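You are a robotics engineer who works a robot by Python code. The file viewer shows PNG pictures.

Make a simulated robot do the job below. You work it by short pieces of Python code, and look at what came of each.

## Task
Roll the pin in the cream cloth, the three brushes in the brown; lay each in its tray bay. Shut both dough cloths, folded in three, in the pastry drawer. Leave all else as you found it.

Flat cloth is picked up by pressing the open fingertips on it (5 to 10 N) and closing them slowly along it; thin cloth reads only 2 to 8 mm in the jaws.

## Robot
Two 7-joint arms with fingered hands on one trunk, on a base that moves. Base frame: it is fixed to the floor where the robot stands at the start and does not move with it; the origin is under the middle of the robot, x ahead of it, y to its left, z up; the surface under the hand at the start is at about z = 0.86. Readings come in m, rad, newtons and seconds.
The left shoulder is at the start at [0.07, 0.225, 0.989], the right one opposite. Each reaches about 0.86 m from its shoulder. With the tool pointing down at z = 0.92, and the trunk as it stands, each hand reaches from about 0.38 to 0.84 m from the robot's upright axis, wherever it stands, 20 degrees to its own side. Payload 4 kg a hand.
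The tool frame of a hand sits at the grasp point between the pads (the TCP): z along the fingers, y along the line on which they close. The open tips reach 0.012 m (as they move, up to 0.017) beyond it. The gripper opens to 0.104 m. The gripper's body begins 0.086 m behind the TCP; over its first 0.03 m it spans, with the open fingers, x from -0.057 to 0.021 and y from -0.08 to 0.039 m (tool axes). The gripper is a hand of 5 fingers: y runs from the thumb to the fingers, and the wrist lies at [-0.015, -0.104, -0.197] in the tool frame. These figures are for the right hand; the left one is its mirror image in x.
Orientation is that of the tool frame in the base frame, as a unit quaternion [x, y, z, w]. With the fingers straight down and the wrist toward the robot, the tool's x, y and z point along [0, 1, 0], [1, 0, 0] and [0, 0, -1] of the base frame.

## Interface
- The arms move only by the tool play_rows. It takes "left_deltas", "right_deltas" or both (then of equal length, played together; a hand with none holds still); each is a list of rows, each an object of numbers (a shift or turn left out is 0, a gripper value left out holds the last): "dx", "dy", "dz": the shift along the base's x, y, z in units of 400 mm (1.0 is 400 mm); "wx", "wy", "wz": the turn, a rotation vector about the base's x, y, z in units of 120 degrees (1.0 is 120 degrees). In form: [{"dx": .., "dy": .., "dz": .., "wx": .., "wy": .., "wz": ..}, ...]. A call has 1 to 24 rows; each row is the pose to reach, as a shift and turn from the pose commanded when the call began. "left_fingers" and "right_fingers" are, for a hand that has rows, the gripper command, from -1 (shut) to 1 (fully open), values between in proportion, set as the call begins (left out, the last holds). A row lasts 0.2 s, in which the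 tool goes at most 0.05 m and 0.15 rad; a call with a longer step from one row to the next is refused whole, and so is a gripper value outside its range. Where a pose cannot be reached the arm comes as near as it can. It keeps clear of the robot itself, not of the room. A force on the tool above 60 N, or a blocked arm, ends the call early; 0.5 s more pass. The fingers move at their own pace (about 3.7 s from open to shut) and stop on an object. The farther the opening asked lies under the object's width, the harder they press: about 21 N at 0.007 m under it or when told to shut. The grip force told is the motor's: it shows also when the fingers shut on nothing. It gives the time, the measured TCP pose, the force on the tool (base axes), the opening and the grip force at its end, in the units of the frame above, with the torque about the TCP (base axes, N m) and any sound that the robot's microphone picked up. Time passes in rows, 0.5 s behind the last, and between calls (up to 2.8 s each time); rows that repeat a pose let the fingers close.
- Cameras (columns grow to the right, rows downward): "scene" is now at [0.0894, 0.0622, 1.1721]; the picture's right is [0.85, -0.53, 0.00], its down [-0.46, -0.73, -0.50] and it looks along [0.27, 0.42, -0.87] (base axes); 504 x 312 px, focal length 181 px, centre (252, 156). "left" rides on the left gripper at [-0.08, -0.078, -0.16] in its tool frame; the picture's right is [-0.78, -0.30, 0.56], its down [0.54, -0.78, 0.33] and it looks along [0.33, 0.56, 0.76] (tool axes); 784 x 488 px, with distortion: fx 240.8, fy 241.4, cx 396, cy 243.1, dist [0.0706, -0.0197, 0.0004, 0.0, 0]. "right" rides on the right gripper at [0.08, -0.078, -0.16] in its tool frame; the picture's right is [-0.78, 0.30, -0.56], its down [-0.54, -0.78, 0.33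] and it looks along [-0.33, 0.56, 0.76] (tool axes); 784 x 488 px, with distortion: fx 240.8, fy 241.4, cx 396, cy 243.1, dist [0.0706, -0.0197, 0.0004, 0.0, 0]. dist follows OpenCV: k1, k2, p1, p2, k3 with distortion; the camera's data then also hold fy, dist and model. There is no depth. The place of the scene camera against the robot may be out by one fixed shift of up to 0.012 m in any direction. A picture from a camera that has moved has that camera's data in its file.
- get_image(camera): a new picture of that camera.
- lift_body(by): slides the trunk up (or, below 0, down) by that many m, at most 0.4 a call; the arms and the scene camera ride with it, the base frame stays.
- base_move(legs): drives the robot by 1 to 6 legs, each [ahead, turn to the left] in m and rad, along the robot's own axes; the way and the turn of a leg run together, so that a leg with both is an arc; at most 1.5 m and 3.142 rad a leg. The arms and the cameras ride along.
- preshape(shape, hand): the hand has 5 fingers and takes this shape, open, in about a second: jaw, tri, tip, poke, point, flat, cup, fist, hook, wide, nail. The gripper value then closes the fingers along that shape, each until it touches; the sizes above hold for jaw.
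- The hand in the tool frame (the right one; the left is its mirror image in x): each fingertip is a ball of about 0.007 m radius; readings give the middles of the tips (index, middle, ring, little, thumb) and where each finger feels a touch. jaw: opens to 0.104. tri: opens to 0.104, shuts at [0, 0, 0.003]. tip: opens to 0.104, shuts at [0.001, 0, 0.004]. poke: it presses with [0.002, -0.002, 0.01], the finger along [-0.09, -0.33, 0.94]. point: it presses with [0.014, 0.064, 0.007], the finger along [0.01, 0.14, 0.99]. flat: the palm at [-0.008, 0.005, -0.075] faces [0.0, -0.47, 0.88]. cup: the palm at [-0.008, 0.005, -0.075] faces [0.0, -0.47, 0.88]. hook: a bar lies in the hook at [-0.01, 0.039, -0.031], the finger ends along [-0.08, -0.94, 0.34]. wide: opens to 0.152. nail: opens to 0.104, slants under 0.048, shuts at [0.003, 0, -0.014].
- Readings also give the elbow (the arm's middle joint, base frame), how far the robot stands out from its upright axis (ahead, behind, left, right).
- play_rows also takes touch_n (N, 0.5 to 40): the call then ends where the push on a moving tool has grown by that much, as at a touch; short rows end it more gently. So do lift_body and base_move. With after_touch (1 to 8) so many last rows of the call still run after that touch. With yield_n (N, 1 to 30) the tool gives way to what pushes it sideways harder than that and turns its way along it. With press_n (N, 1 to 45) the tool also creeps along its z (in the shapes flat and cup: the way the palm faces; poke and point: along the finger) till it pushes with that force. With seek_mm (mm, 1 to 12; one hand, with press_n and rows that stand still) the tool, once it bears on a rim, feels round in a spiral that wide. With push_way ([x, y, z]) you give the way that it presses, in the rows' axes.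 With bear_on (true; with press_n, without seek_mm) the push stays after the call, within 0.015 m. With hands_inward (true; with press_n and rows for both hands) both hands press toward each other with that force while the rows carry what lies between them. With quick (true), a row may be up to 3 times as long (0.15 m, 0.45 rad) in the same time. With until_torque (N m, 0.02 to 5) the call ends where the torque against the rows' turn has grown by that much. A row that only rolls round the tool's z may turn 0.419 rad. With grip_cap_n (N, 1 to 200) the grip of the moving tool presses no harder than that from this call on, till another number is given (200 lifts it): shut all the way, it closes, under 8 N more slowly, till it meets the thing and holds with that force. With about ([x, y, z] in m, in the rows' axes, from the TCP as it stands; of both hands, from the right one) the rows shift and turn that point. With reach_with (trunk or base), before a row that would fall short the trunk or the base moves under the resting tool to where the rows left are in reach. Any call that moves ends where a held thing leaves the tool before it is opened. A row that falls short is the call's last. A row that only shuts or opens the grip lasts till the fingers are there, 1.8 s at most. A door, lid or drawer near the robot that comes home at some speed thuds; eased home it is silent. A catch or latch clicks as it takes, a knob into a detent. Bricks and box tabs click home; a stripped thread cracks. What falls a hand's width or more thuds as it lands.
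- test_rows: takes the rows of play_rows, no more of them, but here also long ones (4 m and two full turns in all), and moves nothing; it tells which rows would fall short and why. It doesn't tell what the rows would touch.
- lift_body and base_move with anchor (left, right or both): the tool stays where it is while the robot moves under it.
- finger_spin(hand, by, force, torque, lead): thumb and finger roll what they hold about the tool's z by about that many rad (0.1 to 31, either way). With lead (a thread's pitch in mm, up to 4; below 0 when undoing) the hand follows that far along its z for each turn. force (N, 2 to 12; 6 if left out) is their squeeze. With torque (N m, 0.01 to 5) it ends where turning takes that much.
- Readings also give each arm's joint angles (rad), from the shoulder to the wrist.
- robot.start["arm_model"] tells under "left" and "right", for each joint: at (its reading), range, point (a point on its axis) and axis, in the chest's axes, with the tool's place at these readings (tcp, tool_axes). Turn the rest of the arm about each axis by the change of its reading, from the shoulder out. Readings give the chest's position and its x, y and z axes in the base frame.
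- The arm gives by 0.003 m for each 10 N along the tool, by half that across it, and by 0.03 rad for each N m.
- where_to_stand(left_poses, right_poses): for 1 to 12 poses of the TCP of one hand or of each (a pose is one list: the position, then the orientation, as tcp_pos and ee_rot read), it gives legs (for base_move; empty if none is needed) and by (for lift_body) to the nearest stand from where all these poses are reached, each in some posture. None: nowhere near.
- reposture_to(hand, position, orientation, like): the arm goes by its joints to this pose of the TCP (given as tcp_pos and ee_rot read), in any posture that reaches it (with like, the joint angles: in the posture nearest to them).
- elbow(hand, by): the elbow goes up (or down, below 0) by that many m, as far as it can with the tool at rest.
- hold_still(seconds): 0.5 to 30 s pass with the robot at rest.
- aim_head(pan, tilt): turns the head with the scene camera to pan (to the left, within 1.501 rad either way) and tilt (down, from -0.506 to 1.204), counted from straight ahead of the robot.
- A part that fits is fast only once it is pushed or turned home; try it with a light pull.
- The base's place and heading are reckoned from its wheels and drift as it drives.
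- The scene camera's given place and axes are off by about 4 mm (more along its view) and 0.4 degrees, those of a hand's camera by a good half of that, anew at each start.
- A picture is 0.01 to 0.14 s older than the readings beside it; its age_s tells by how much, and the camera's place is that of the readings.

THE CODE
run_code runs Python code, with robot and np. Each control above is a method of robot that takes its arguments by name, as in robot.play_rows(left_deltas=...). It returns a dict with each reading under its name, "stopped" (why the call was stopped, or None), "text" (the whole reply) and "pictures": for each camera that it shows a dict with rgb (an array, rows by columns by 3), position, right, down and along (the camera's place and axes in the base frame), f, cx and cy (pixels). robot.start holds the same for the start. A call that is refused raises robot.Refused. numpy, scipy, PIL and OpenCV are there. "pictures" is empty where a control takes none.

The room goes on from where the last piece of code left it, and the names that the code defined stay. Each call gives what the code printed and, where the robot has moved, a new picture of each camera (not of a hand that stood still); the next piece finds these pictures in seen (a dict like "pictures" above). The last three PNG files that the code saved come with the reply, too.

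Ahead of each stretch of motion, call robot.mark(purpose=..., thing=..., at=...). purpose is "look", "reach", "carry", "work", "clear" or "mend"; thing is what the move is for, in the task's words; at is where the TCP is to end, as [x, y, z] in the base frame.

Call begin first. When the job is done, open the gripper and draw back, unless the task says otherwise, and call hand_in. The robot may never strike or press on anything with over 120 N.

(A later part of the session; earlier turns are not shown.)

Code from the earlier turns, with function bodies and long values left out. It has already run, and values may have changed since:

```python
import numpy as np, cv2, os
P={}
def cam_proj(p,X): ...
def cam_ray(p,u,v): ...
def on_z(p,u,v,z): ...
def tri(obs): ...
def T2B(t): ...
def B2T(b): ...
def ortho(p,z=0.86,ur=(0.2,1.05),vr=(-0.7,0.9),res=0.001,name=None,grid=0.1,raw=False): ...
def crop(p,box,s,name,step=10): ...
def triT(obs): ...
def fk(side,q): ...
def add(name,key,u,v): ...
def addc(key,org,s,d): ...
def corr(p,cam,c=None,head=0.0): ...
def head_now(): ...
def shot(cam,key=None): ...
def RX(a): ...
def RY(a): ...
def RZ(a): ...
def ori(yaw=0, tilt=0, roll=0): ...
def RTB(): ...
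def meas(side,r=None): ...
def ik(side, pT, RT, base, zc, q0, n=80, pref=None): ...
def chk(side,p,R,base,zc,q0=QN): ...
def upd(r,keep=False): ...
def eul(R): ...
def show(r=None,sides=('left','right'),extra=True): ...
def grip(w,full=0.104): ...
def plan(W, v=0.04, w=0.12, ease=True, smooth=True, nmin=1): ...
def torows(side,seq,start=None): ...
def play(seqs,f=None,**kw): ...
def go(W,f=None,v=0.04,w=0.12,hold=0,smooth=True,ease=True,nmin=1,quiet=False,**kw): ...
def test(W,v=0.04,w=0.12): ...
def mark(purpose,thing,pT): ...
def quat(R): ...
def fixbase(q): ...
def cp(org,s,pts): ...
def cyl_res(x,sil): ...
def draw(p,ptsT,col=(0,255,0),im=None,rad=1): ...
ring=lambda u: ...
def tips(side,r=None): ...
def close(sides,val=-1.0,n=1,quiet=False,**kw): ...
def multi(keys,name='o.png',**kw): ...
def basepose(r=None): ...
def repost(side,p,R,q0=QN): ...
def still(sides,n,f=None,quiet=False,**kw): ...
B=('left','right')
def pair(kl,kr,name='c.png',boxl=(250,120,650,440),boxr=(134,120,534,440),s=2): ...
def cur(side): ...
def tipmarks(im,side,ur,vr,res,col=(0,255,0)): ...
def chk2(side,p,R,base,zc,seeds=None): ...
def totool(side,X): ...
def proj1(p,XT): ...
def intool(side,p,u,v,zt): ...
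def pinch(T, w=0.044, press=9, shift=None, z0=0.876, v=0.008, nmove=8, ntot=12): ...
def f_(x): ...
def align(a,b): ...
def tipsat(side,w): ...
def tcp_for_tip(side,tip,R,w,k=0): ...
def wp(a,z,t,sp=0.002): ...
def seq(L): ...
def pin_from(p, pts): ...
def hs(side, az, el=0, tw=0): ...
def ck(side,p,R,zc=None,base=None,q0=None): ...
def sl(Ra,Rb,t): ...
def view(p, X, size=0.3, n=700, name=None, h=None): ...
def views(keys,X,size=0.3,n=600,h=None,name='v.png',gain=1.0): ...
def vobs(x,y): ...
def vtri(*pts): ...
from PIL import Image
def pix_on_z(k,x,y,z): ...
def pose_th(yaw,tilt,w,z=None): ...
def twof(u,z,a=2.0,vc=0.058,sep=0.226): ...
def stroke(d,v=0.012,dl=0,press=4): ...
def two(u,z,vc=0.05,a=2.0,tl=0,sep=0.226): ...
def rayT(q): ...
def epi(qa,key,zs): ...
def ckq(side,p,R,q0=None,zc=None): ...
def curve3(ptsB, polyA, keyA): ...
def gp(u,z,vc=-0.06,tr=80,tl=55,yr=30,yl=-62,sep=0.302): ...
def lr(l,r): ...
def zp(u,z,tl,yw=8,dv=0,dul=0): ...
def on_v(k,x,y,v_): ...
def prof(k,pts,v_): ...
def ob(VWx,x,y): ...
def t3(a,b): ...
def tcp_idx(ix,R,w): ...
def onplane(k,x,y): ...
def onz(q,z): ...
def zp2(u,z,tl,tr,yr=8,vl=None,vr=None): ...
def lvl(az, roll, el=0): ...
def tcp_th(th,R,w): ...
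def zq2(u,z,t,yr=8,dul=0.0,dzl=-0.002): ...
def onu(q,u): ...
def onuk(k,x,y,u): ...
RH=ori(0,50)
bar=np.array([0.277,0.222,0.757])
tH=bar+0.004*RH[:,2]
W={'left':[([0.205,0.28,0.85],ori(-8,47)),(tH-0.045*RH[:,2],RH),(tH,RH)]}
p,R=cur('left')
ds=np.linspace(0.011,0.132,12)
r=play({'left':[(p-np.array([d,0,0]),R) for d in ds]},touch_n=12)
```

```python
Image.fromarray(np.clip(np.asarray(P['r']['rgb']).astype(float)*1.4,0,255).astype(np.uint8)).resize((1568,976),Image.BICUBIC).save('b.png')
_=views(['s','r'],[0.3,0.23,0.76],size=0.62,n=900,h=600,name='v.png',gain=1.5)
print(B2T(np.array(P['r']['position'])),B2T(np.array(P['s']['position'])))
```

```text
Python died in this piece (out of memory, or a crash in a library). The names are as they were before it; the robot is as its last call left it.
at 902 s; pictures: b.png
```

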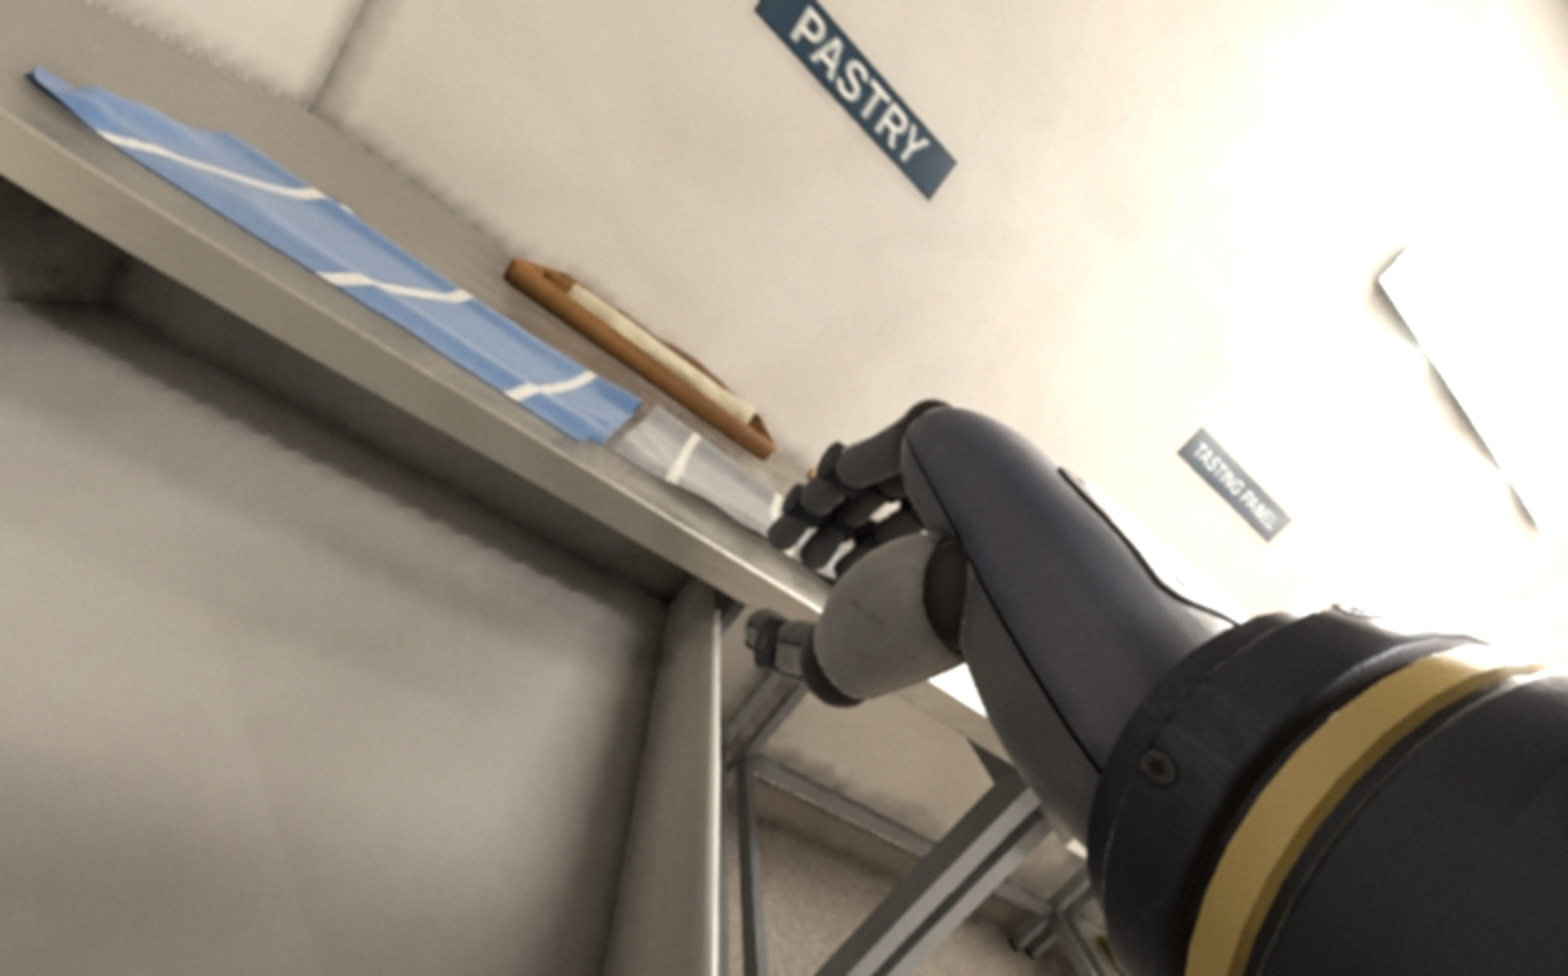

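```python
def onzk(k,x,y,z):
    p=P[k]; d=cam_ray(p,x,y); o=B2T(np.array(p['position'])); d=B2T(np.array(p['position'])+d)-o
    return (o+d*(z-o[2])/d[2]).round(3)
for z in (0.71,0.72,0.73,0.74):
    print(z,'BL',onzk('r',54,152.5,z),'BR',onzk('r',334,301.5,z),'R',onzk('r',301,487,z),'sL',onzk('s',197,180,z),onzk('s',161,246,z),'sR',onzk('s',283,197,z))
for z in (0.79,0.80,0.81,0.82):
    print(z,'Rtop',onzk('r',358,310,z),onzk('r',359,487,z),'sLtop',onzk('s',186.5,179,z),onzk('s',147,244,z),'sRtop',onzk('s',292.5,198,z))
print('front top',onzk('s',135,243,0.825),onzk('s',131,249.5,0.825),onzk('s',232,268,0.825))
print(B2T(np.array(P['r']['position'])),B2T(np.array(P['s']['position'])))
```

```text
0.71 BL [0.472 0.487 0.71 ] BR [ 0.474 -0.016  0.71 ] R [ 0.148 -0.019  0.71 ] sL [0.41  0.478 0.71 ] [0.06  0.471 0.71 ] sR [0.386 0.018 0.71 ]
0.72 BL [0.455 0.473 0.72 ] BR [ 0.456 -0.011  0.72 ] R [ 0.141 -0.015  0.72 ] sL [0.402 0.473 0.72 ] [0.057 0.466 0.72 ] sR [0.378 0.019 0.72 ]
0.73 BL [0.437 0.46  0.73 ] BR [ 0.439 -0.007  0.73 ] R [ 0.135 -0.01   0.73 ] sL [0.394 0.467 0.73 ] [0.054 0.46  0.73 ] sR [0.371 0.019 0.73 ]
0.74 BL [0.419 0.446 0.74 ] BR [ 0.421 -0.002  0.74 ] R [ 0.129 -0.005  0.74 ] sL [0.386 0.461 0.74 ] [0.05  0.454 0.74 ] sR [0.363 0.02  0.74 ]
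0.79 Rtop [ 0.345 -0.026  0.79 ] [ 0.109 -0.031  0.79 ] sLtop [0.342 0.484 0.79 ] [0.031 0.478 0.79 ] sRtop [ 0.327 -0.018  0.79 ]
0.8 Rtop [ 0.327 -0.02   0.8  ] [ 0.102 -0.023  0.8  ] sLtop [0.334 0.478 0.8  ] [0.028 0.472 0.8  ] sRtop [ 0.319 -0.017  0.8  ]
0.81 Rtop [ 0.308 -0.013  0.81 ] [ 0.095 -0.016  0.81 ] sLtop [0.326 0.471 0.81 ] [0.025 0.465 0.81 ] sRtop [ 0.312 -0.016  0.81 ]
0.82 Rtop [ 0.29  -0.006  0.82 ] [ 0.089 -0.009  0.82 ] sLtop [0.318 0.464 0.82 ] [0.021 0.459 0.82 ] sRtop [ 0.304 -0.015  0.82 ]
front top [0.015 0.497 0.825] [-0.006  0.496  0.825] [0.006 0.157 0.825]
[-0.0231  0.1103  0.9894] [-0.1733  0.0555  1.4372]
at 902 s; pictures: none, as the robot has not moved
```

```python
wD=0.1; RDl=ori(-5,18); RDr=ori(8,18)
def dragpose(side,u,v_,z,R,w=wD): # middle between index and middle fingertips at (u,v,z)
    t=tipsat(side,w); return np.array([u,v_,z])-R@((t[0]+t[1])/2)
tl_=dragpose('left',0.405,0.455,0.895,RDl); tr_=dragpose('right',0.405,0.165,0.895,RDr)
print(tl_,tr_); print((tipsat('left',wD)@RDl.T+tl_).round(3)); print((tipsat('right',wD)@RDr.T+tr_).round(3))
p,R=cur('left'); pr,Rr=cur('right')
mark('clear','pastry drawer',p-0.04*R[:,2])
W={'left':[(p-0.04*R[:,2],R),([-0.065,0.27,0.875],ori(-3,42)),([0.12,0.40,0.955],ori(-5,30)),(tl_+np.array([-0.03,0,0.03]),RDl),(tl_,RDl)],
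   'right':[(pr+np.array([0.0,0,0.002]),Rr),([0.16,0.04,0.935],ori(3,40)),([0.24,0.09,0.945],ori(6,30)),(tr_+np.array([-0.03,0,0.03]),RDr),(tr_,RDr)]}
r=test(W,v=0.035)
if 'every row is in reach' in r['text']:
    r=play({'left':[(p,R)]*3+[(p-d*R[:,2],R) for d in (0.004,0.012,0.024,0.04)]},{'left':grip(0.036)})
    mark('reach','blue dough cloth',tl_)
    r=go({s:W[s][1:] for s in W},f={'left':grip(wD),'right':grip(wD)},v=0.032)
    print(tips('left').round(3)); print(tips('right').round(3))
    shot('left','l');shot('right','r');shot('scene','s')
    multi(['l','r'],z=0.865,ur=(0.26,0.6),vr=(0.0,0.56),res=0.0006,grid=0.05,name='o.png')
```

```text
[0.3497 0.4573 0.8807] [0.3499 0.1598 0.8807]
[[0.404 0.447 0.895]
 [0.406 0.463 0.895]
 [0.407 0.48  0.899]
 [0.4   0.496 0.916]
 [0.295 0.462 0.861]]
[[0.404 0.173 0.895]
 [0.406 0.157 0.895]
 [0.408 0.14  0.899]
 [0.402 0.124 0.916]
 [0.296 0.152 0.861]]
TEST 20 left hand would fall short: row 19, 20 (row 19: joint 1 at its end (1 is at the shoulder); short by 0.011 m and 0.0 rad; another posture of the arm reaches the last pose; with reach_with the robot looks for a place from which the rows are in reach)
left fingertips at the last pose, as now bent (base frame): [[0.188, 0.54, 0.881], [0.184, 0.557, 0.881], [0.18, 0.573, 0.884], [0.168, 0.586, 0.895], [0.169, 0.542, 0.876]]
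right fingertips at the last pose, as now bent (base frame): [[0.293, 0.279, 0.883], [0.301, 0.264, 0.885], [0.308, 0.248, 0.888], [0.312, 0.234, 0.899], [0.262, 0.256, 0.872]]
at 902 s; pictures: scene
```

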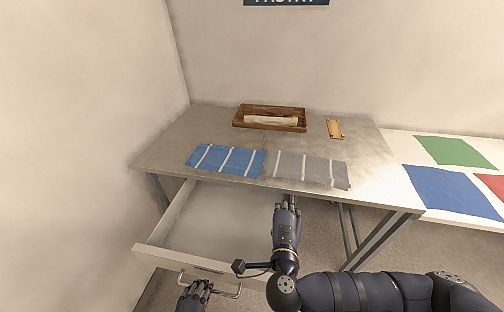

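```python
cands=[[(p-0.035*R[:,2],R),([-0.05,0.235,0.865],ori(0,48)),([0.12,0.27,0.915],ori(0,40)),([0.28,0.41,0.92],ori(-3,24)),(tl_,RDl)],
 [(p-0.035*R[:,2],R),([-0.05,0.235,0.865],ori(0,50)),([0.16,0.25,0.91],ori(0,45)),([0.29,0.39,0.92],ori(0,28)),(tl_,ori(0,18))],
 [(p-0.035*R[:,2],R),([-0.05,0.25,0.865],ori(5,50)),([0.14,0.36,0.91],ori(10,42)),([0.29,0.43,0.92],ori(8,28)),(tl_,ori(5,18))]]
for c in cands:
    rr=test({'left':c},v=0.035)
print(robot.start['arm_model']['left']['range'])
```

```text
TEST 19 every row is in reach
left fingertips at the last pose, as now bent (base frame): [[0.188, 0.54, 0.881], [0.184, 0.557, 0.881], [0.18, 0.573, 0.884], [0.168, 0.586, 0.895], [0.169, 0.542, 0.876]]
TEST 20 every row is in reach
left fingertips at the last pose, as now bent (base frame): [[0.189, 0.541, 0.881], [0.183, 0.557, 0.881], [0.178, 0.573, 0.884], [0.165, 0.585, 0.895], [0.169, 0.541, 0.876]]
TEST 19 every row is in reach
left fingertips at the last pose, as now bent (base frame): [[0.189, 0.542, 0.881], [0.182, 0.558, 0.881], [0.175, 0.573, 0.884], [0.161, 0.584, 0.895], [0.17, 0.54, 0.876]]
[[-1.15192, 2.96706], [-0.40143, 2.56563], [-2.56563, 2.56563], [0.03491, 2.51327], [-2.86234, 2.86234], [-2.00713, 2.00713], [-3.00197, 3.00197]]
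at 902 s; pictures: scene
```

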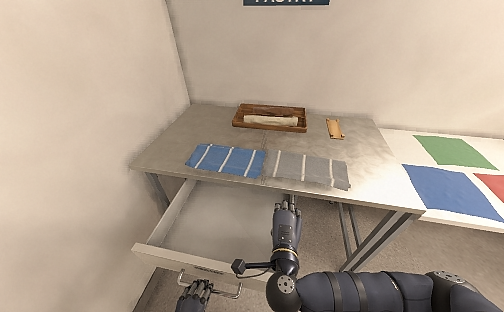

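```python
W={'left':cands[0],'right':[(pr+np.array([0.0,0,0.002]),Rr),([0.175,0.036,0.935],ori(3,40)),([0.24,0.045,0.94],ori(6,32)),([0.31,0.125,0.92],ori(8,22)),(tr_,RDr)]}
r=test(W,v=0.035)
if 'every row is in reach' in r['text']:
    mark('clear','pastry drawer',p-0.035*R[:,2])
    r=play({'left':[(p,R)]*3+[(p-d*R[:,2],R) for d in (0.004,0.012,0.023,0.035)]},{'left':grip(0.036)})
    mark('reach','blue dough cloth',tl_)
    r=go({s:W[s][1:] for s in W},f={'left':grip(wD),'right':grip(wD)},v=0.032)
    print(tips('left').round(3)); print(tips('right').round(3))
    shot('left','l');shot('right','r');shot('scene','s')
    multi(['l','r'],z=0.865,ur=(0.26,0.6),vr=(0.0,0.56),res=0.0006,grid=0.05,name='o.png')
```

```text
TEST 19 every row is in reach
left fingertips at the last pose, as now bent (base frame): [[0.188, 0.54, 0.881], [0.184, 0.557, 0.881], [0.18, 0.573, 0.884], [0.168, 0.586, 0.895], [0.169, 0.542, 0.876]]
right fingertips at the last pose, as now bent (base frame): [[0.293, 0.279, 0.883], [0.301, 0.264, 0.885], [0.308, 0.248, 0.888], [0.312, 0.234, 0.899], [0.262, 0.256, 0.872]]
t 910.2 stopped None base [-0.324  0.027] 0.005 zc 1.2297
  left [0.3495 0.4569 0.8809] ytr [-5.1 17.7 -0. ] F [ 1.6 -1.5  0.7] w 0.0963 g 0.0 el [-0.11  0.44  0.99] q [ 0.47  0.6  -0.06  1.28  0.8  -0.83 -0.28]
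  right [0.3504 0.1598 0.8805] ytr [ 7.9 18.   0.2] F [ 0.1 -0.9  0.4] w 0.0955 g 0.1 el [ 0.04 -0.15  1.09] q [ 1.12 -0.09 -1.5   1.    0.19 -1.01  1.33]
   > left joints allow a turn about the tool's z of: [1.222, -2.443]
   > right joints allow a turn about the tool's z of: [0.524, -0.873]
[[0.403 0.446 0.895]
 [0.406 0.463 0.895]
 [0.406 0.479 0.898]
 [0.398 0.495 0.913]
 [0.295 0.461 0.862]]
[[0.404 0.173 0.895]
 [0.407 0.157 0.895]
 [0.409 0.14  0.898]
 [0.403 0.124 0.916]
 [0.296 0.152 0.86 ]]
at 910 s; pictures: scene, right, left, o.png
```

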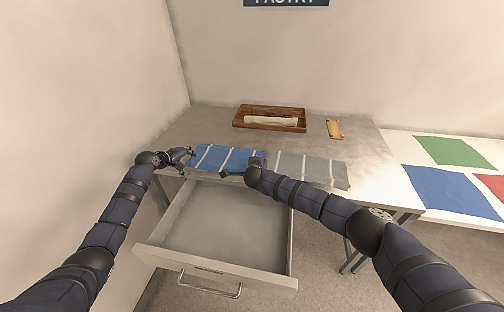

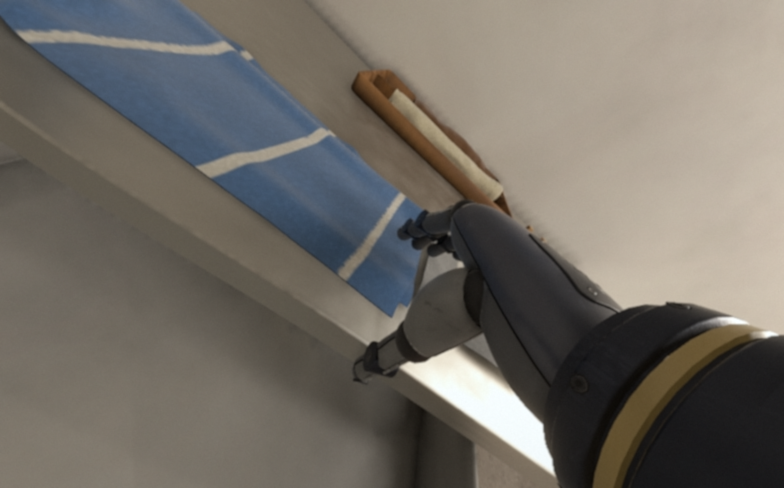

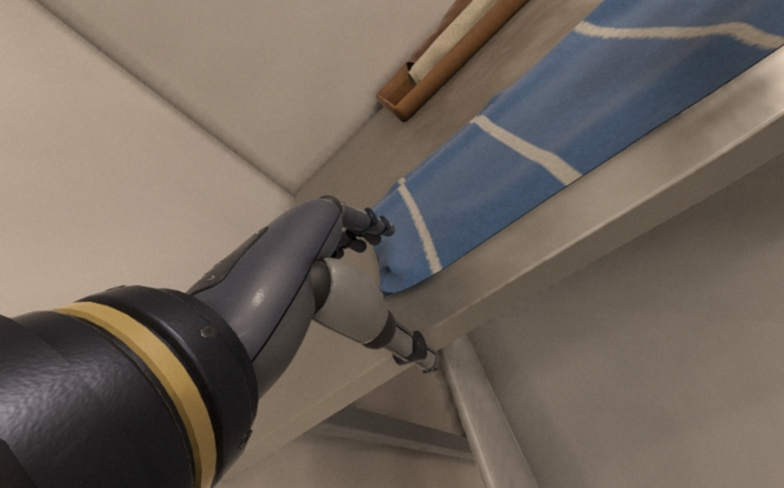

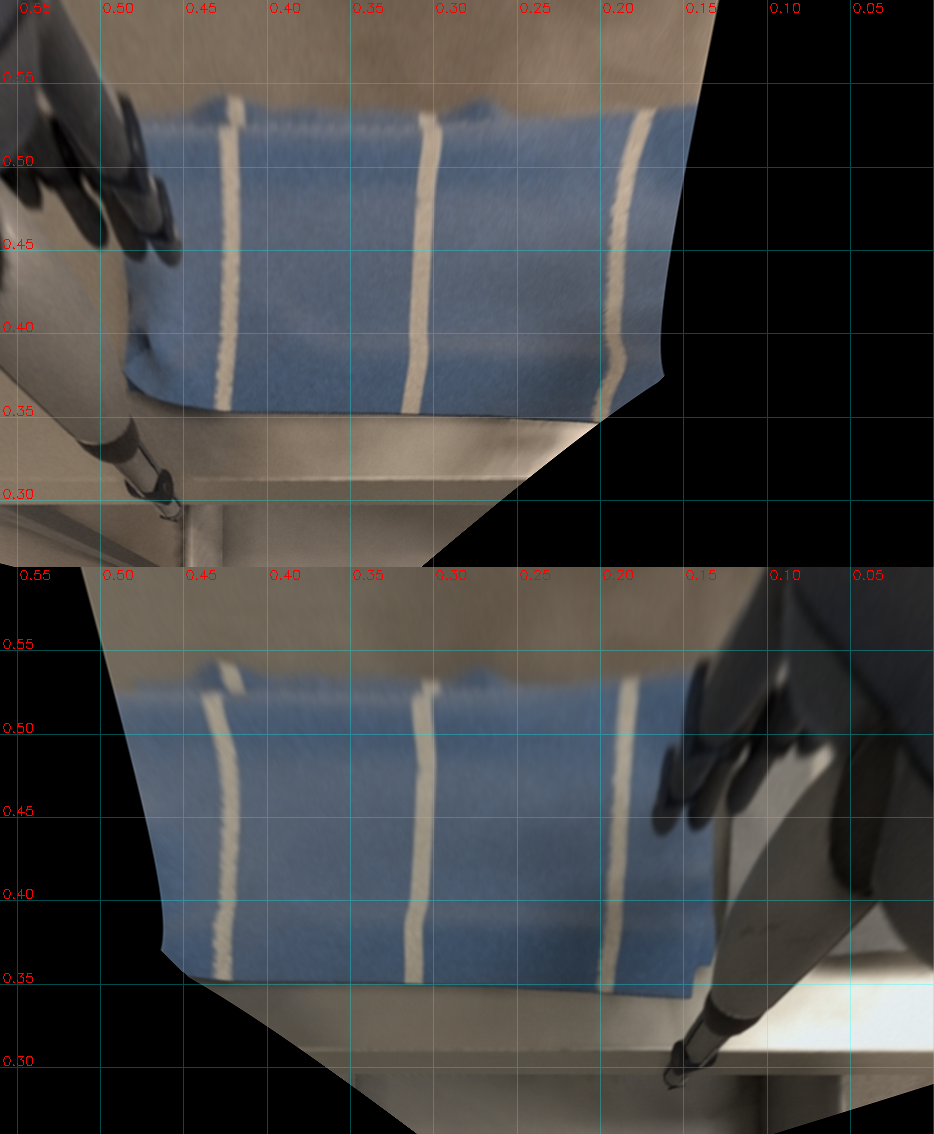

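```python
mark('work','blue dough cloth',[0.266,0.31,0.857])
r=go({s:[(cur(s)[0]+np.array([0,0,-0.022]),cur(s)[1])] for s in B},v=0.008,quiet=True)
r=still(B,4,press_n=7,push_way=[0,0,-1],quiet=True)
for s in B: print(s,tips(s)[:3].round(4).tolist(),r.get(s+'_touch'),r[s+'_wrist_force'])
D={'left':0.087,'right':0.085}
fr=[0.05,0.15,0.28,0.42,0.56,0.70,0.83,0.93,1.0,1.0]
r=play({s:[(cur(s)[0]+np.array([-D[s]*a,0,0]),cur(s)[1]) for a in fr] for s in B},press_n=7,push_way=[0,0,-1]); show(r)
for s in B: print(s,tips(s).round(4).tolist())
shot('left','l');shot('right','r');shot('scene','s')
multi(['l','r','s'],z=0.862,ur=(0.22,0.5),vr=(0.0,0.56),res=0.0007,grid=0.05,name='o.png')
```

```text
left [[0.4036, 0.4467, 0.8701], [0.4062, 0.4639, 0.8689], [0.4067, 0.4802, 0.8718]] None [1.1, -0.1, 2.7]
right [[0.4035, 0.1734, 0.8685], [0.4068, 0.1574, 0.8693], [0.4079, 0.1398, 0.8722]] None [-1.5, -1.9, 4.4]
t 915.1 stopped None base [-0.324  0.027] 0.005 zc 1.2297
  left [0.2638 0.4569 0.8542] ytr [-4.9 19.2  0.3] F [ 1.5 -1.5 10.2] w 0.0987 g 0.1 el [-0.2   0.45  0.97] q [ 0.11  0.65  0.07  1.57  0.82 -0.76 -0.21]
  right [0.2652 0.1597 0.8534] ytr [ 7.9 19.1  0.1] F [ 0.3 -1.6  6.5] w 0.0967 g 0.1 el [ 0.02 -0.17  1.05] q [ 0.98 -0.   -1.52  1.32  0.01 -1.22  1.45]
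   > left joints allow a turn about the tool's z of: [2.793, -3.84]
   > right joints allow a turn about the tool's z of: [0.698, -1.047]
left [[0.3146, 0.4469, 0.8683], [0.3183, 0.463, 0.8687], [0.3208, 0.4797, 0.8723], [0.3115, 0.4948, 0.888], [0.2097, 0.4613, 0.8334]]
right [[0.3186, 0.1737, 0.8689], [0.3207, 0.1568, 0.8686], [0.3231, 0.1395, 0.8724], [0.3172, 0.1235, 0.8899], [0.2112, 0.152, 0.8321]]
at 916 s; pictures: scene, right, left, o.png
```

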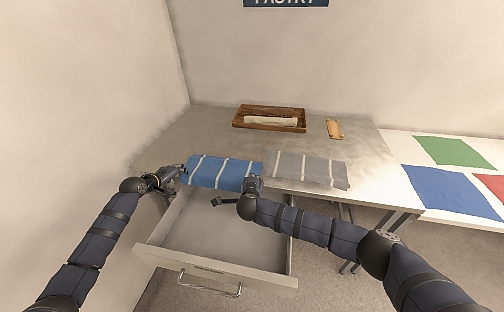

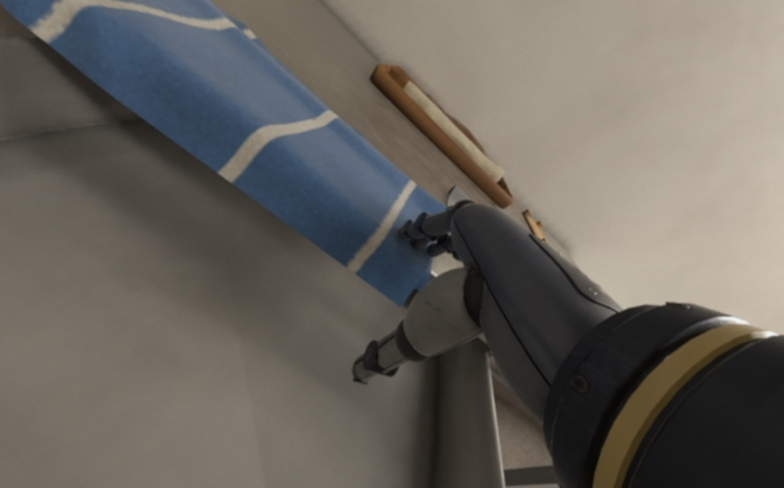

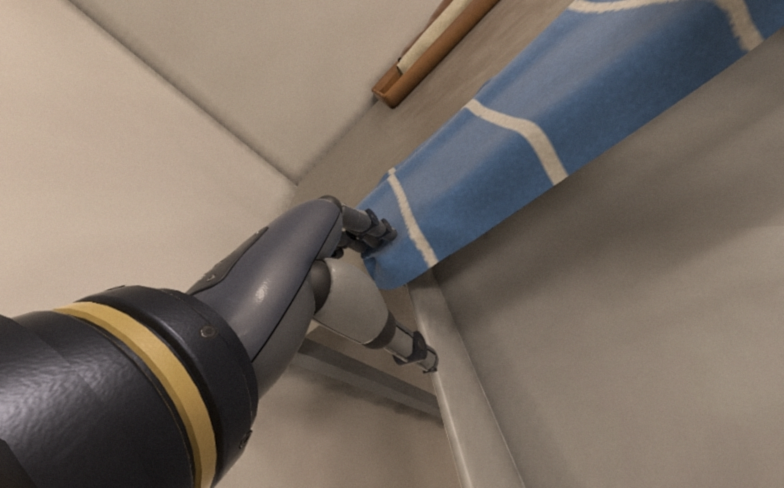

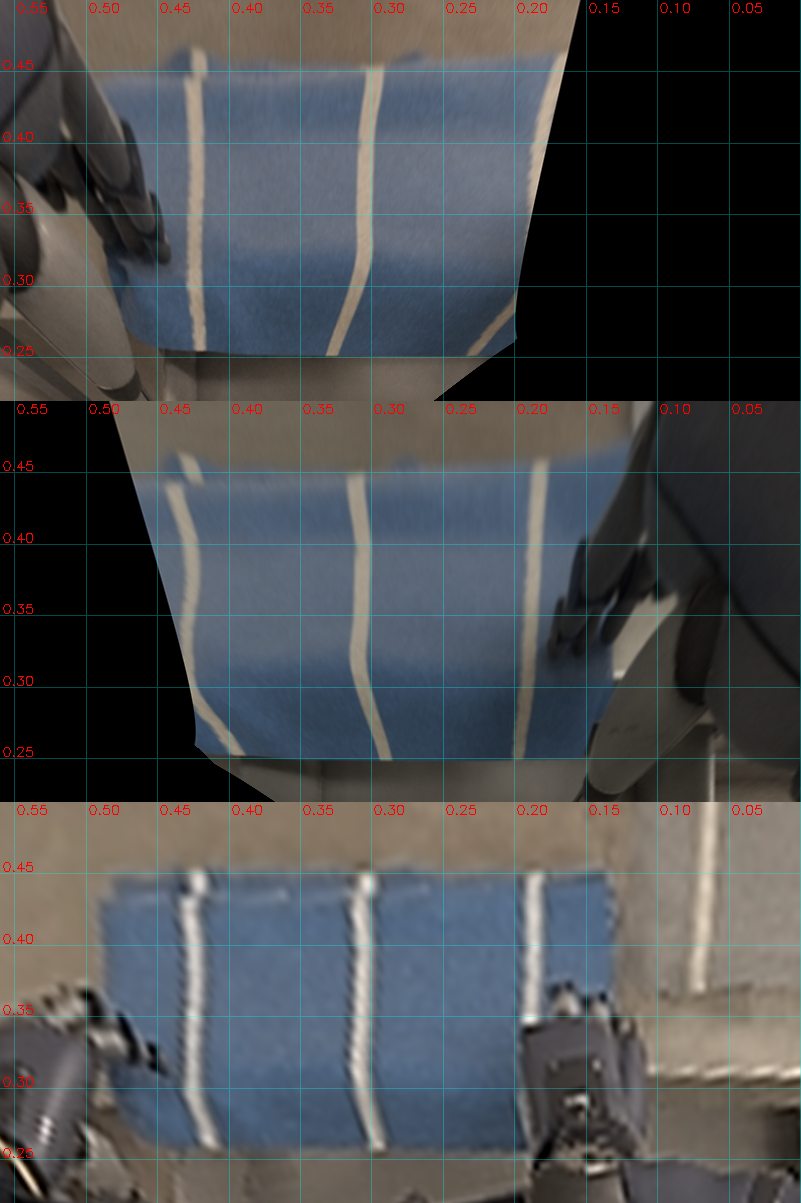

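```python
print('s1',triT([(P['l'],431,265),(P['r'],42,37)]))
print('s2',triT([(P['l'],560,180),(P['r'],227,178)]))
print('s3',triT([(P['l'],754,47),(P['r'],353,269)]))
_=views(['l'],[0.29,0.46,0.85],size=0.12,n=600,name='v.png',gain=1.5)
_=views(['r'],[0.29,0.16,0.85],size=0.12,n=600,name='w.png',gain=1.5)
```

```text
s1 (array([0.2812, 0.4302, 0.8365]), array([0.8, 1.2]))
s2 (array([0.2898, 0.3113, 0.8237]), array([0.8, 0.8]))
s3 (array([0.2846, 0.1906, 0.8279]), array([0.4, 0.3]))
at 916 s; pictures: v.png, w.png
```

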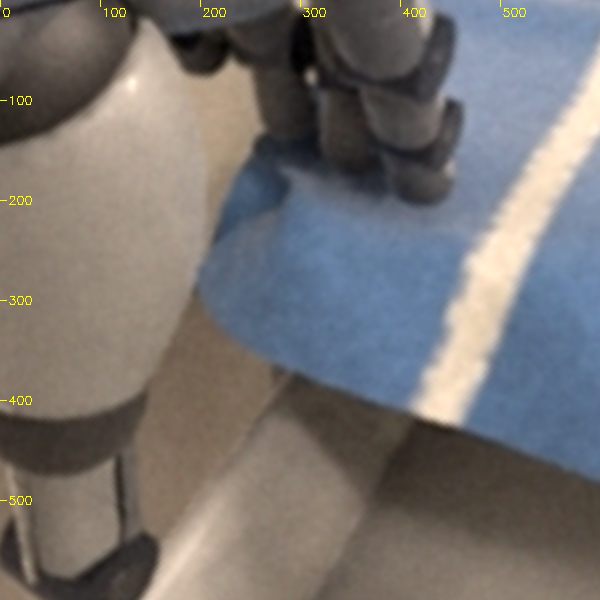

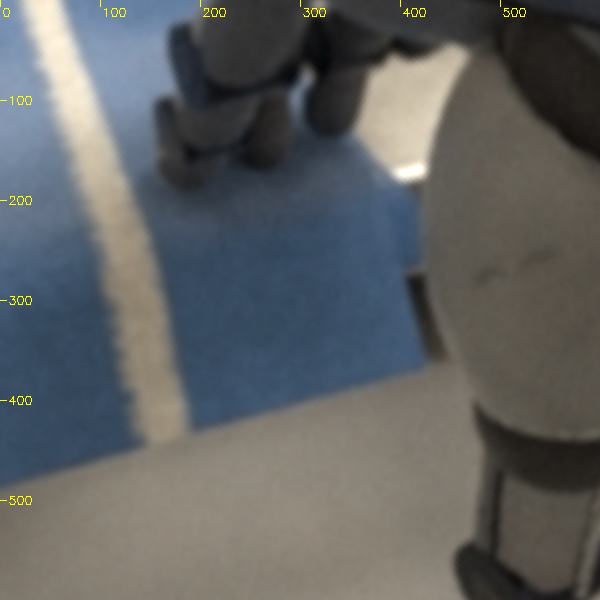

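```python
wG=0.065; RG={'left':ori(-4,55),'right':ori(7,55)}; VG={'left':0.454,'right':0.162}
def thpose(side,u,z,R,w,v_=None):
    t=tcp_for_tip(side,[u,0,z],R,w,k=4); t[1]=VG[side] if v_ is None else v_; return (t,R)
ZT={'left':0.821,'right':0.814}
W={}
for s in B:
    p,R=cur(s); Rm=sl(R,RG[s],0.35)
    mid=tcp_for_tip(s,[0.315,0,0.884],Rm,0.08,k=0); mid[1]=VG[s]
    W[s]=[(p+np.array([0,0,0.012]),R),(mid,Rm),thpose(s,0.262,ZT[s]+0.002,RG[s],wG),thpose(s,0.296,ZT[s],RG[s],wG),thpose(s,0.298,0.836,RG[s],wG)]
r=test(W,v=0.012,w=0.08)
if 'every row is in reach' in r['text']:
    mark('reach','blue dough cloth',[0.294,0.31,0.862])
    r=go({s:W[s][:3] for s in B},f={s:grip(wG) for s in B},v=0.012,w=0.075,quiet=True)
    for s in B: print(s,tips(s)[[0,4]].round(4).tolist())
    r=go({s:W[s][3:] for s in B},v=0.009)
    for s in B: print(s,tips(s)[[0,4]].round(4).tolist())
    shot('left','l');shot('right','r');shot('scene','s')
    im1=views(['l'],[0.295,0.45,0.85],size=0.12,n=600,name='v.png',gain=1.6)
    im2=views(['r'],[0.295,0.165,0.85],size=0.12,n=600,name='v.png',gain=1.6)
    Image.fromarray(np.hstack([im1,im2])).save('v.png')
```

```text
TEST 15 every row is in reach
left fingertips at the last pose, as now bent (base frame): [[0.189, 0.536, 0.901], [0.187, 0.553, 0.906], [0.18, 0.568, 0.91], [0.161, 0.578, 0.916], [0.122, 0.524, 0.815]]
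right fingertips at the last pose, as now bent (base frame): [[0.279, 0.278, 0.909], [0.287, 0.263, 0.909], [0.292, 0.247, 0.912], [0.284, 0.226, 0.921], [0.22, 0.243, 0.817]]
left [[0.3078, 0.4463, 0.8797], [0.2613, 0.4561, 0.8153]]
right [[0.3087, 0.1724, 0.8754], [0.2621, 0.1607, 0.8102]]
t 922.5 stopped None base [-0.324  0.027] 0.005 zc 1.2285
  left [0.3193 0.4539 0.8704] ytr [-4.5 54.7  0.4] F [ 2.  -1.  -0.3] w 0.0651 g 0.1 el [-0.19  0.36  0.92] q [ 0.16  0.32  0.32  1.3   1.92 -0.46 -1.67]
  right [0.319  0.1617 0.8706] ytr [ 7.5 54.9 -0.5] F [-0.9 -0.3 -0.5] w 0.0659 g 0.1 el [-0.01 -0.15  1.01] q [ 0.83 -0.08 -1.59  1.03 -0.87 -1.15  1.93]
   > left joints allow a turn about the tool's z of: [5.585, -5.934]
   > right joints allow a turn about the tool's z of: [0.349, -2.094]
left [[0.3445, 0.4454, 0.9009], [0.299, 0.4555, 0.8358]]
right [[0.3441, 0.1714, 0.9012], [0.2986, 0.1592, 0.8353]]
at 923 s; pictures: scene, right, left, v.png
```

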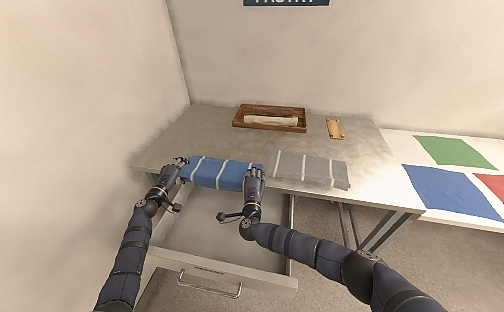

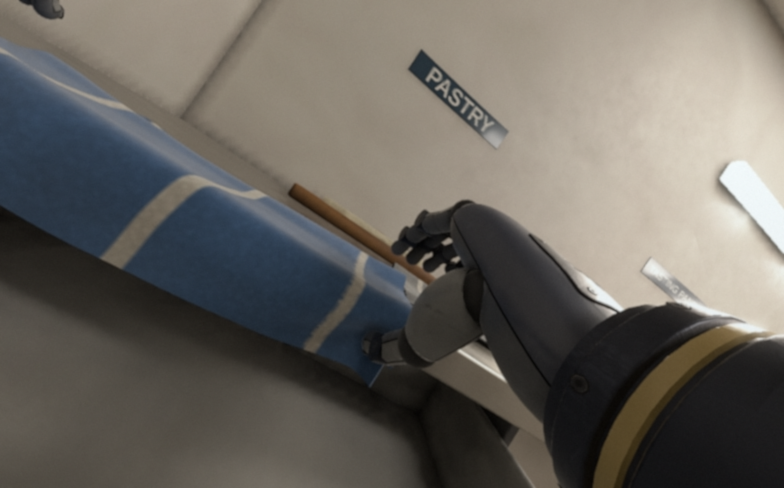

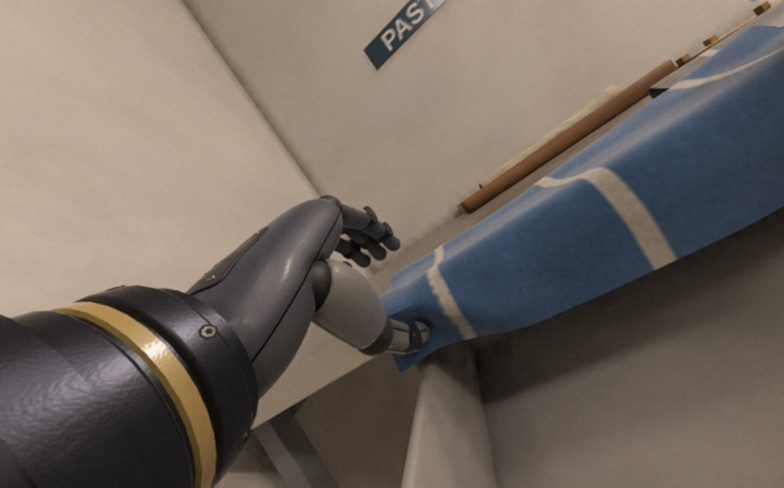

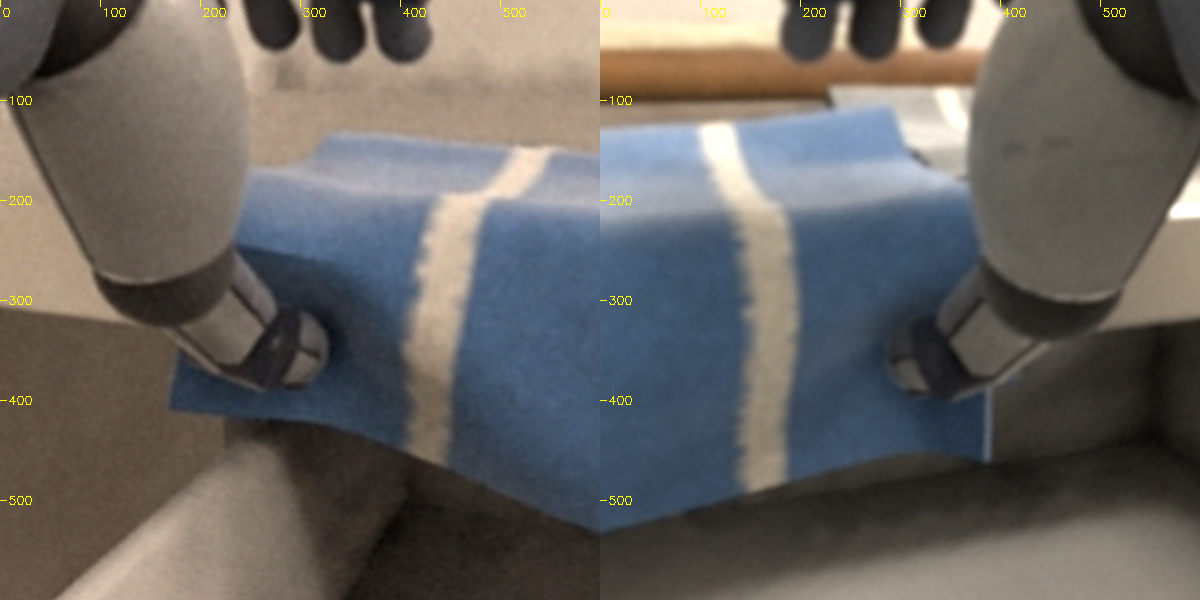

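```python
print('s2',triT([(P['l'],665,262),(P['r'],113,263)]))
for u in (0.295,0.305):
    print(u,'s1',onuk('l',468,338,u),'s3',onuk('r',311,351,u),'corner r',onuk('r',370,387,u),'corner l',onuk('l',399,374,u))
multi(['s'],z=0.866,ur=(0.22,0.5),vr=(0.0,0.56),res=0.0005,grid=0.05,name='o.png')
```

```text
s2 (array([0.3017, 0.3108, 0.8064]), array([2.5, 2.5]))
0.295 s1 [0.295 0.425 0.821] s3 [0.295 0.193 0.814] corner r [0.295 0.144 0.811] corner l [0.295 0.482 0.821]
0.305 s1 [0.305 0.427 0.816] s3 [0.305 0.191 0.809] corner r [0.305 0.14  0.806] corner l [0.305 0.488 0.817]
at 923 s; pictures: o.png
```

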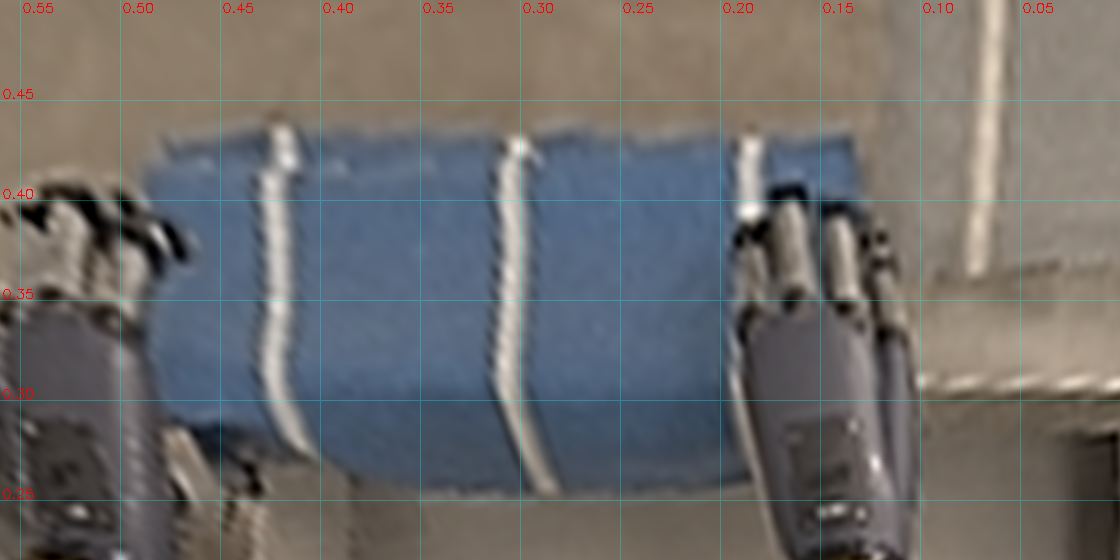

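```python
RG={'left':ori(-4,50),'right':ori(7,50)}; VG={'left':0.445,'right':0.163}
def fpose(side,u,z,R,w,v_=None):
    t=tipsat(side,w); p=np.array([u,0,z])-R@((t[0]+t[1])/2); p[1]=VG[side] if v_ is None else v_; return (p,R)
W={s:[(cur(s)[0]+np.array([-0.018,0,0.0]),cur(s)[1]),fpose(s,0.324,0.888,RG[s],wG),fpose(s,0.324,0.872,RG[s],wG)] for s in B}
r=test(W,v=0.01)
if 'every row is in reach' in r['text']:
    mark('mend','blue dough cloth',[0.325,0.31,0.84])
    r=go(W,v=0.009,w=0.05,quiet=True)
    r=still(B,4,press_n=7,push_way=[0,0,-1],quiet=True)
    for s in B: print(s,tips(s)[[0,1,4]].round(4).tolist(),r.get(s+'_touch'),r[s+'_wrist_force'])
    shot('left','l');shot('right','r');shot('scene','s')
    multi(['s'],z=0.866,ur=(0.22,0.5),vr=(0.0,0.56),res=0.0005,grid=0.05,name='o.png')
```

```text
TEST 6 every row is in reach
left fingertips at the last pose, as now bent (base frame): [[0.165, 0.518, 0.873], [0.16, 0.534, 0.872], [0.153, 0.549, 0.875], [0.139, 0.56, 0.879], [0.113, 0.51, 0.812]]
right fingertips at the last pose, as now bent (base frame): [[0.251, 0.268, 0.872], [0.258, 0.253, 0.872], [0.263, 0.236, 0.874], [0.261, 0.219, 0.884], [0.206, 0.24, 0.81]]
left [[0.3235, 0.4363, 0.8685], [0.3254, 0.4537, 0.8689], [0.272, 0.4465, 0.8066]] None [2.8, 0.5, 5.1]
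right [[0.3231, 0.1732, 0.8676], [0.3263, 0.1561, 0.8688], [0.2723, 0.1604, 0.8048]] None [0.0, -1.8, 6.3]
at 926 s; pictures: scene, right, left, o.png
```

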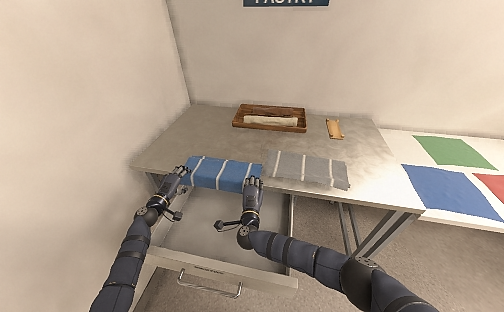

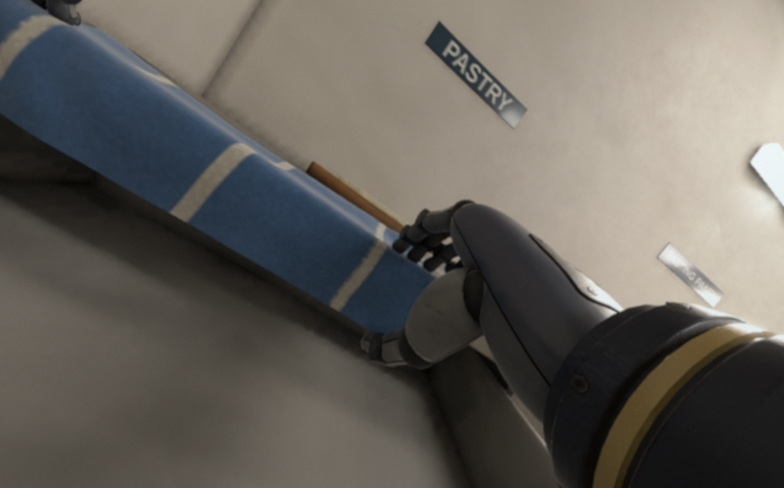

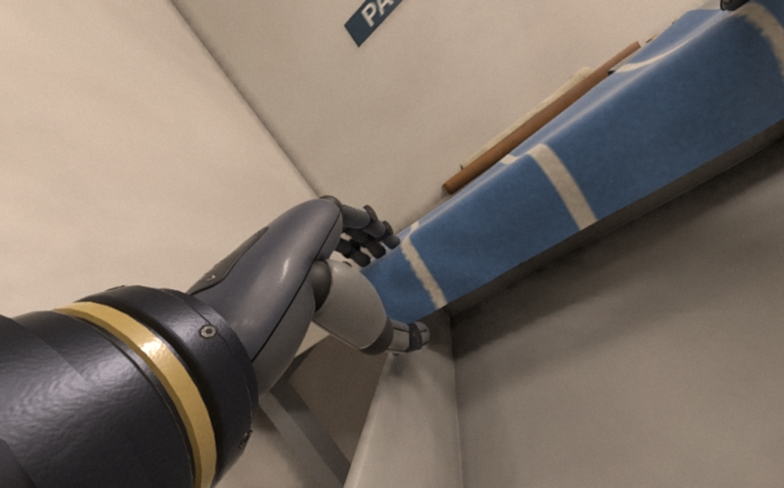

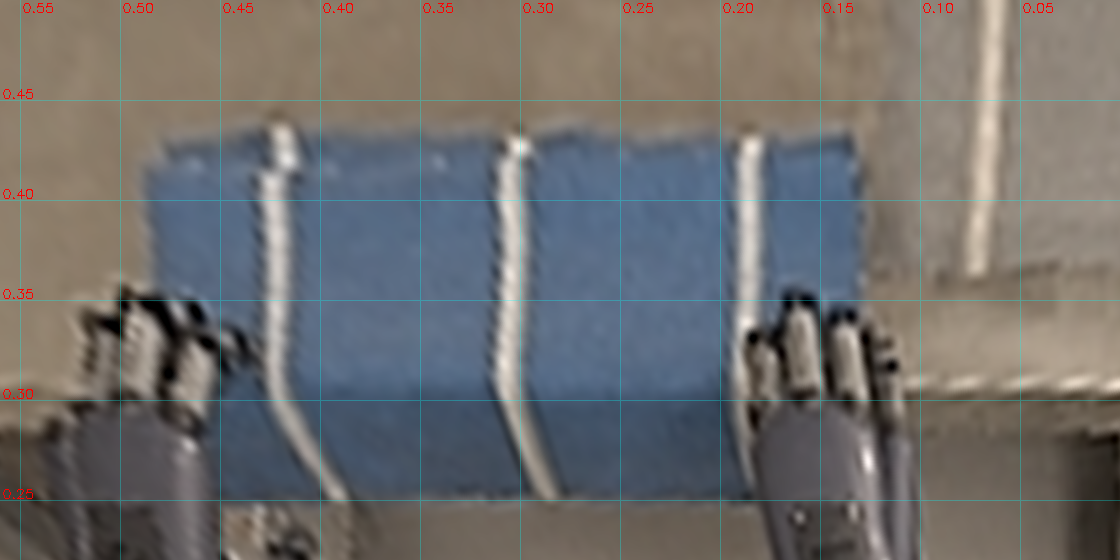

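```python
fr=[0.08,0.22,0.38,0.54,0.70,0.85,0.96,1.0,1.0]
r=play({s:[(cur(s)[0]+np.array([0.026*a,0,0]),cur(s)[1]) for a in fr] for s in B},press_n=7,push_way=[0,0,-1]); show(r)
for s in B: print(s,tips(s)[[0,1,4]].round(4).tolist())
shot('left','l');shot('right','r');shot('scene','s')
im1=views(['l'],[0.295,0.44,0.84],size=0.12,n=600,name='v.png',gain=1.6)
im2=views(['r'],[0.295,0.17,0.84],size=0.12,n=600,name='v.png',gain=1.6)
Image.fromarray(np.hstack([im1,im2])).save('v.png')
multi(['s'],z=0.866,ur=(0.22,0.5),vr=(0.0,0.56),res=0.0005,grid=0.05,name='o.png')
```

```text
t 928.1 stopped None base [-0.324  0.027] 0.005 zc 1.2286
  left [0.3203 0.4444 0.8407] ytr [-4.1 50.7 -0.1] F [-0.7 -1.5  5.3] w 0.0644 g 0.1 el [-0.18  0.36  0.92] q [ 0.17  0.33  0.27  1.24  1.89 -0.43 -1.65]
  right [0.3193 0.1635 0.8401] ytr [ 7.3 50.7 -0.1] F [-2.4 -1.   6.7] w 0.0651 g 0.0 el [-0.01 -0.14  1.  ] q [ 0.81 -0.12 -1.59  0.93 -0.83 -1.09  1.96]
   > left joints allow a turn about the tool's z of: [5.411, -5.934]
   > right joints allow a turn about the tool's z of: [0.175, -2.094]
left [[0.3482, 0.4367, 0.8688], [0.3487, 0.453, 0.8689], [0.2976, 0.446, 0.8077]]
right [[0.3458, 0.1727, 0.8673], [0.3485, 0.1563, 0.8686], [0.2964, 0.1609, 0.8064]]
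at 928 s; pictures: scene, right, left, v.png, o.png
```

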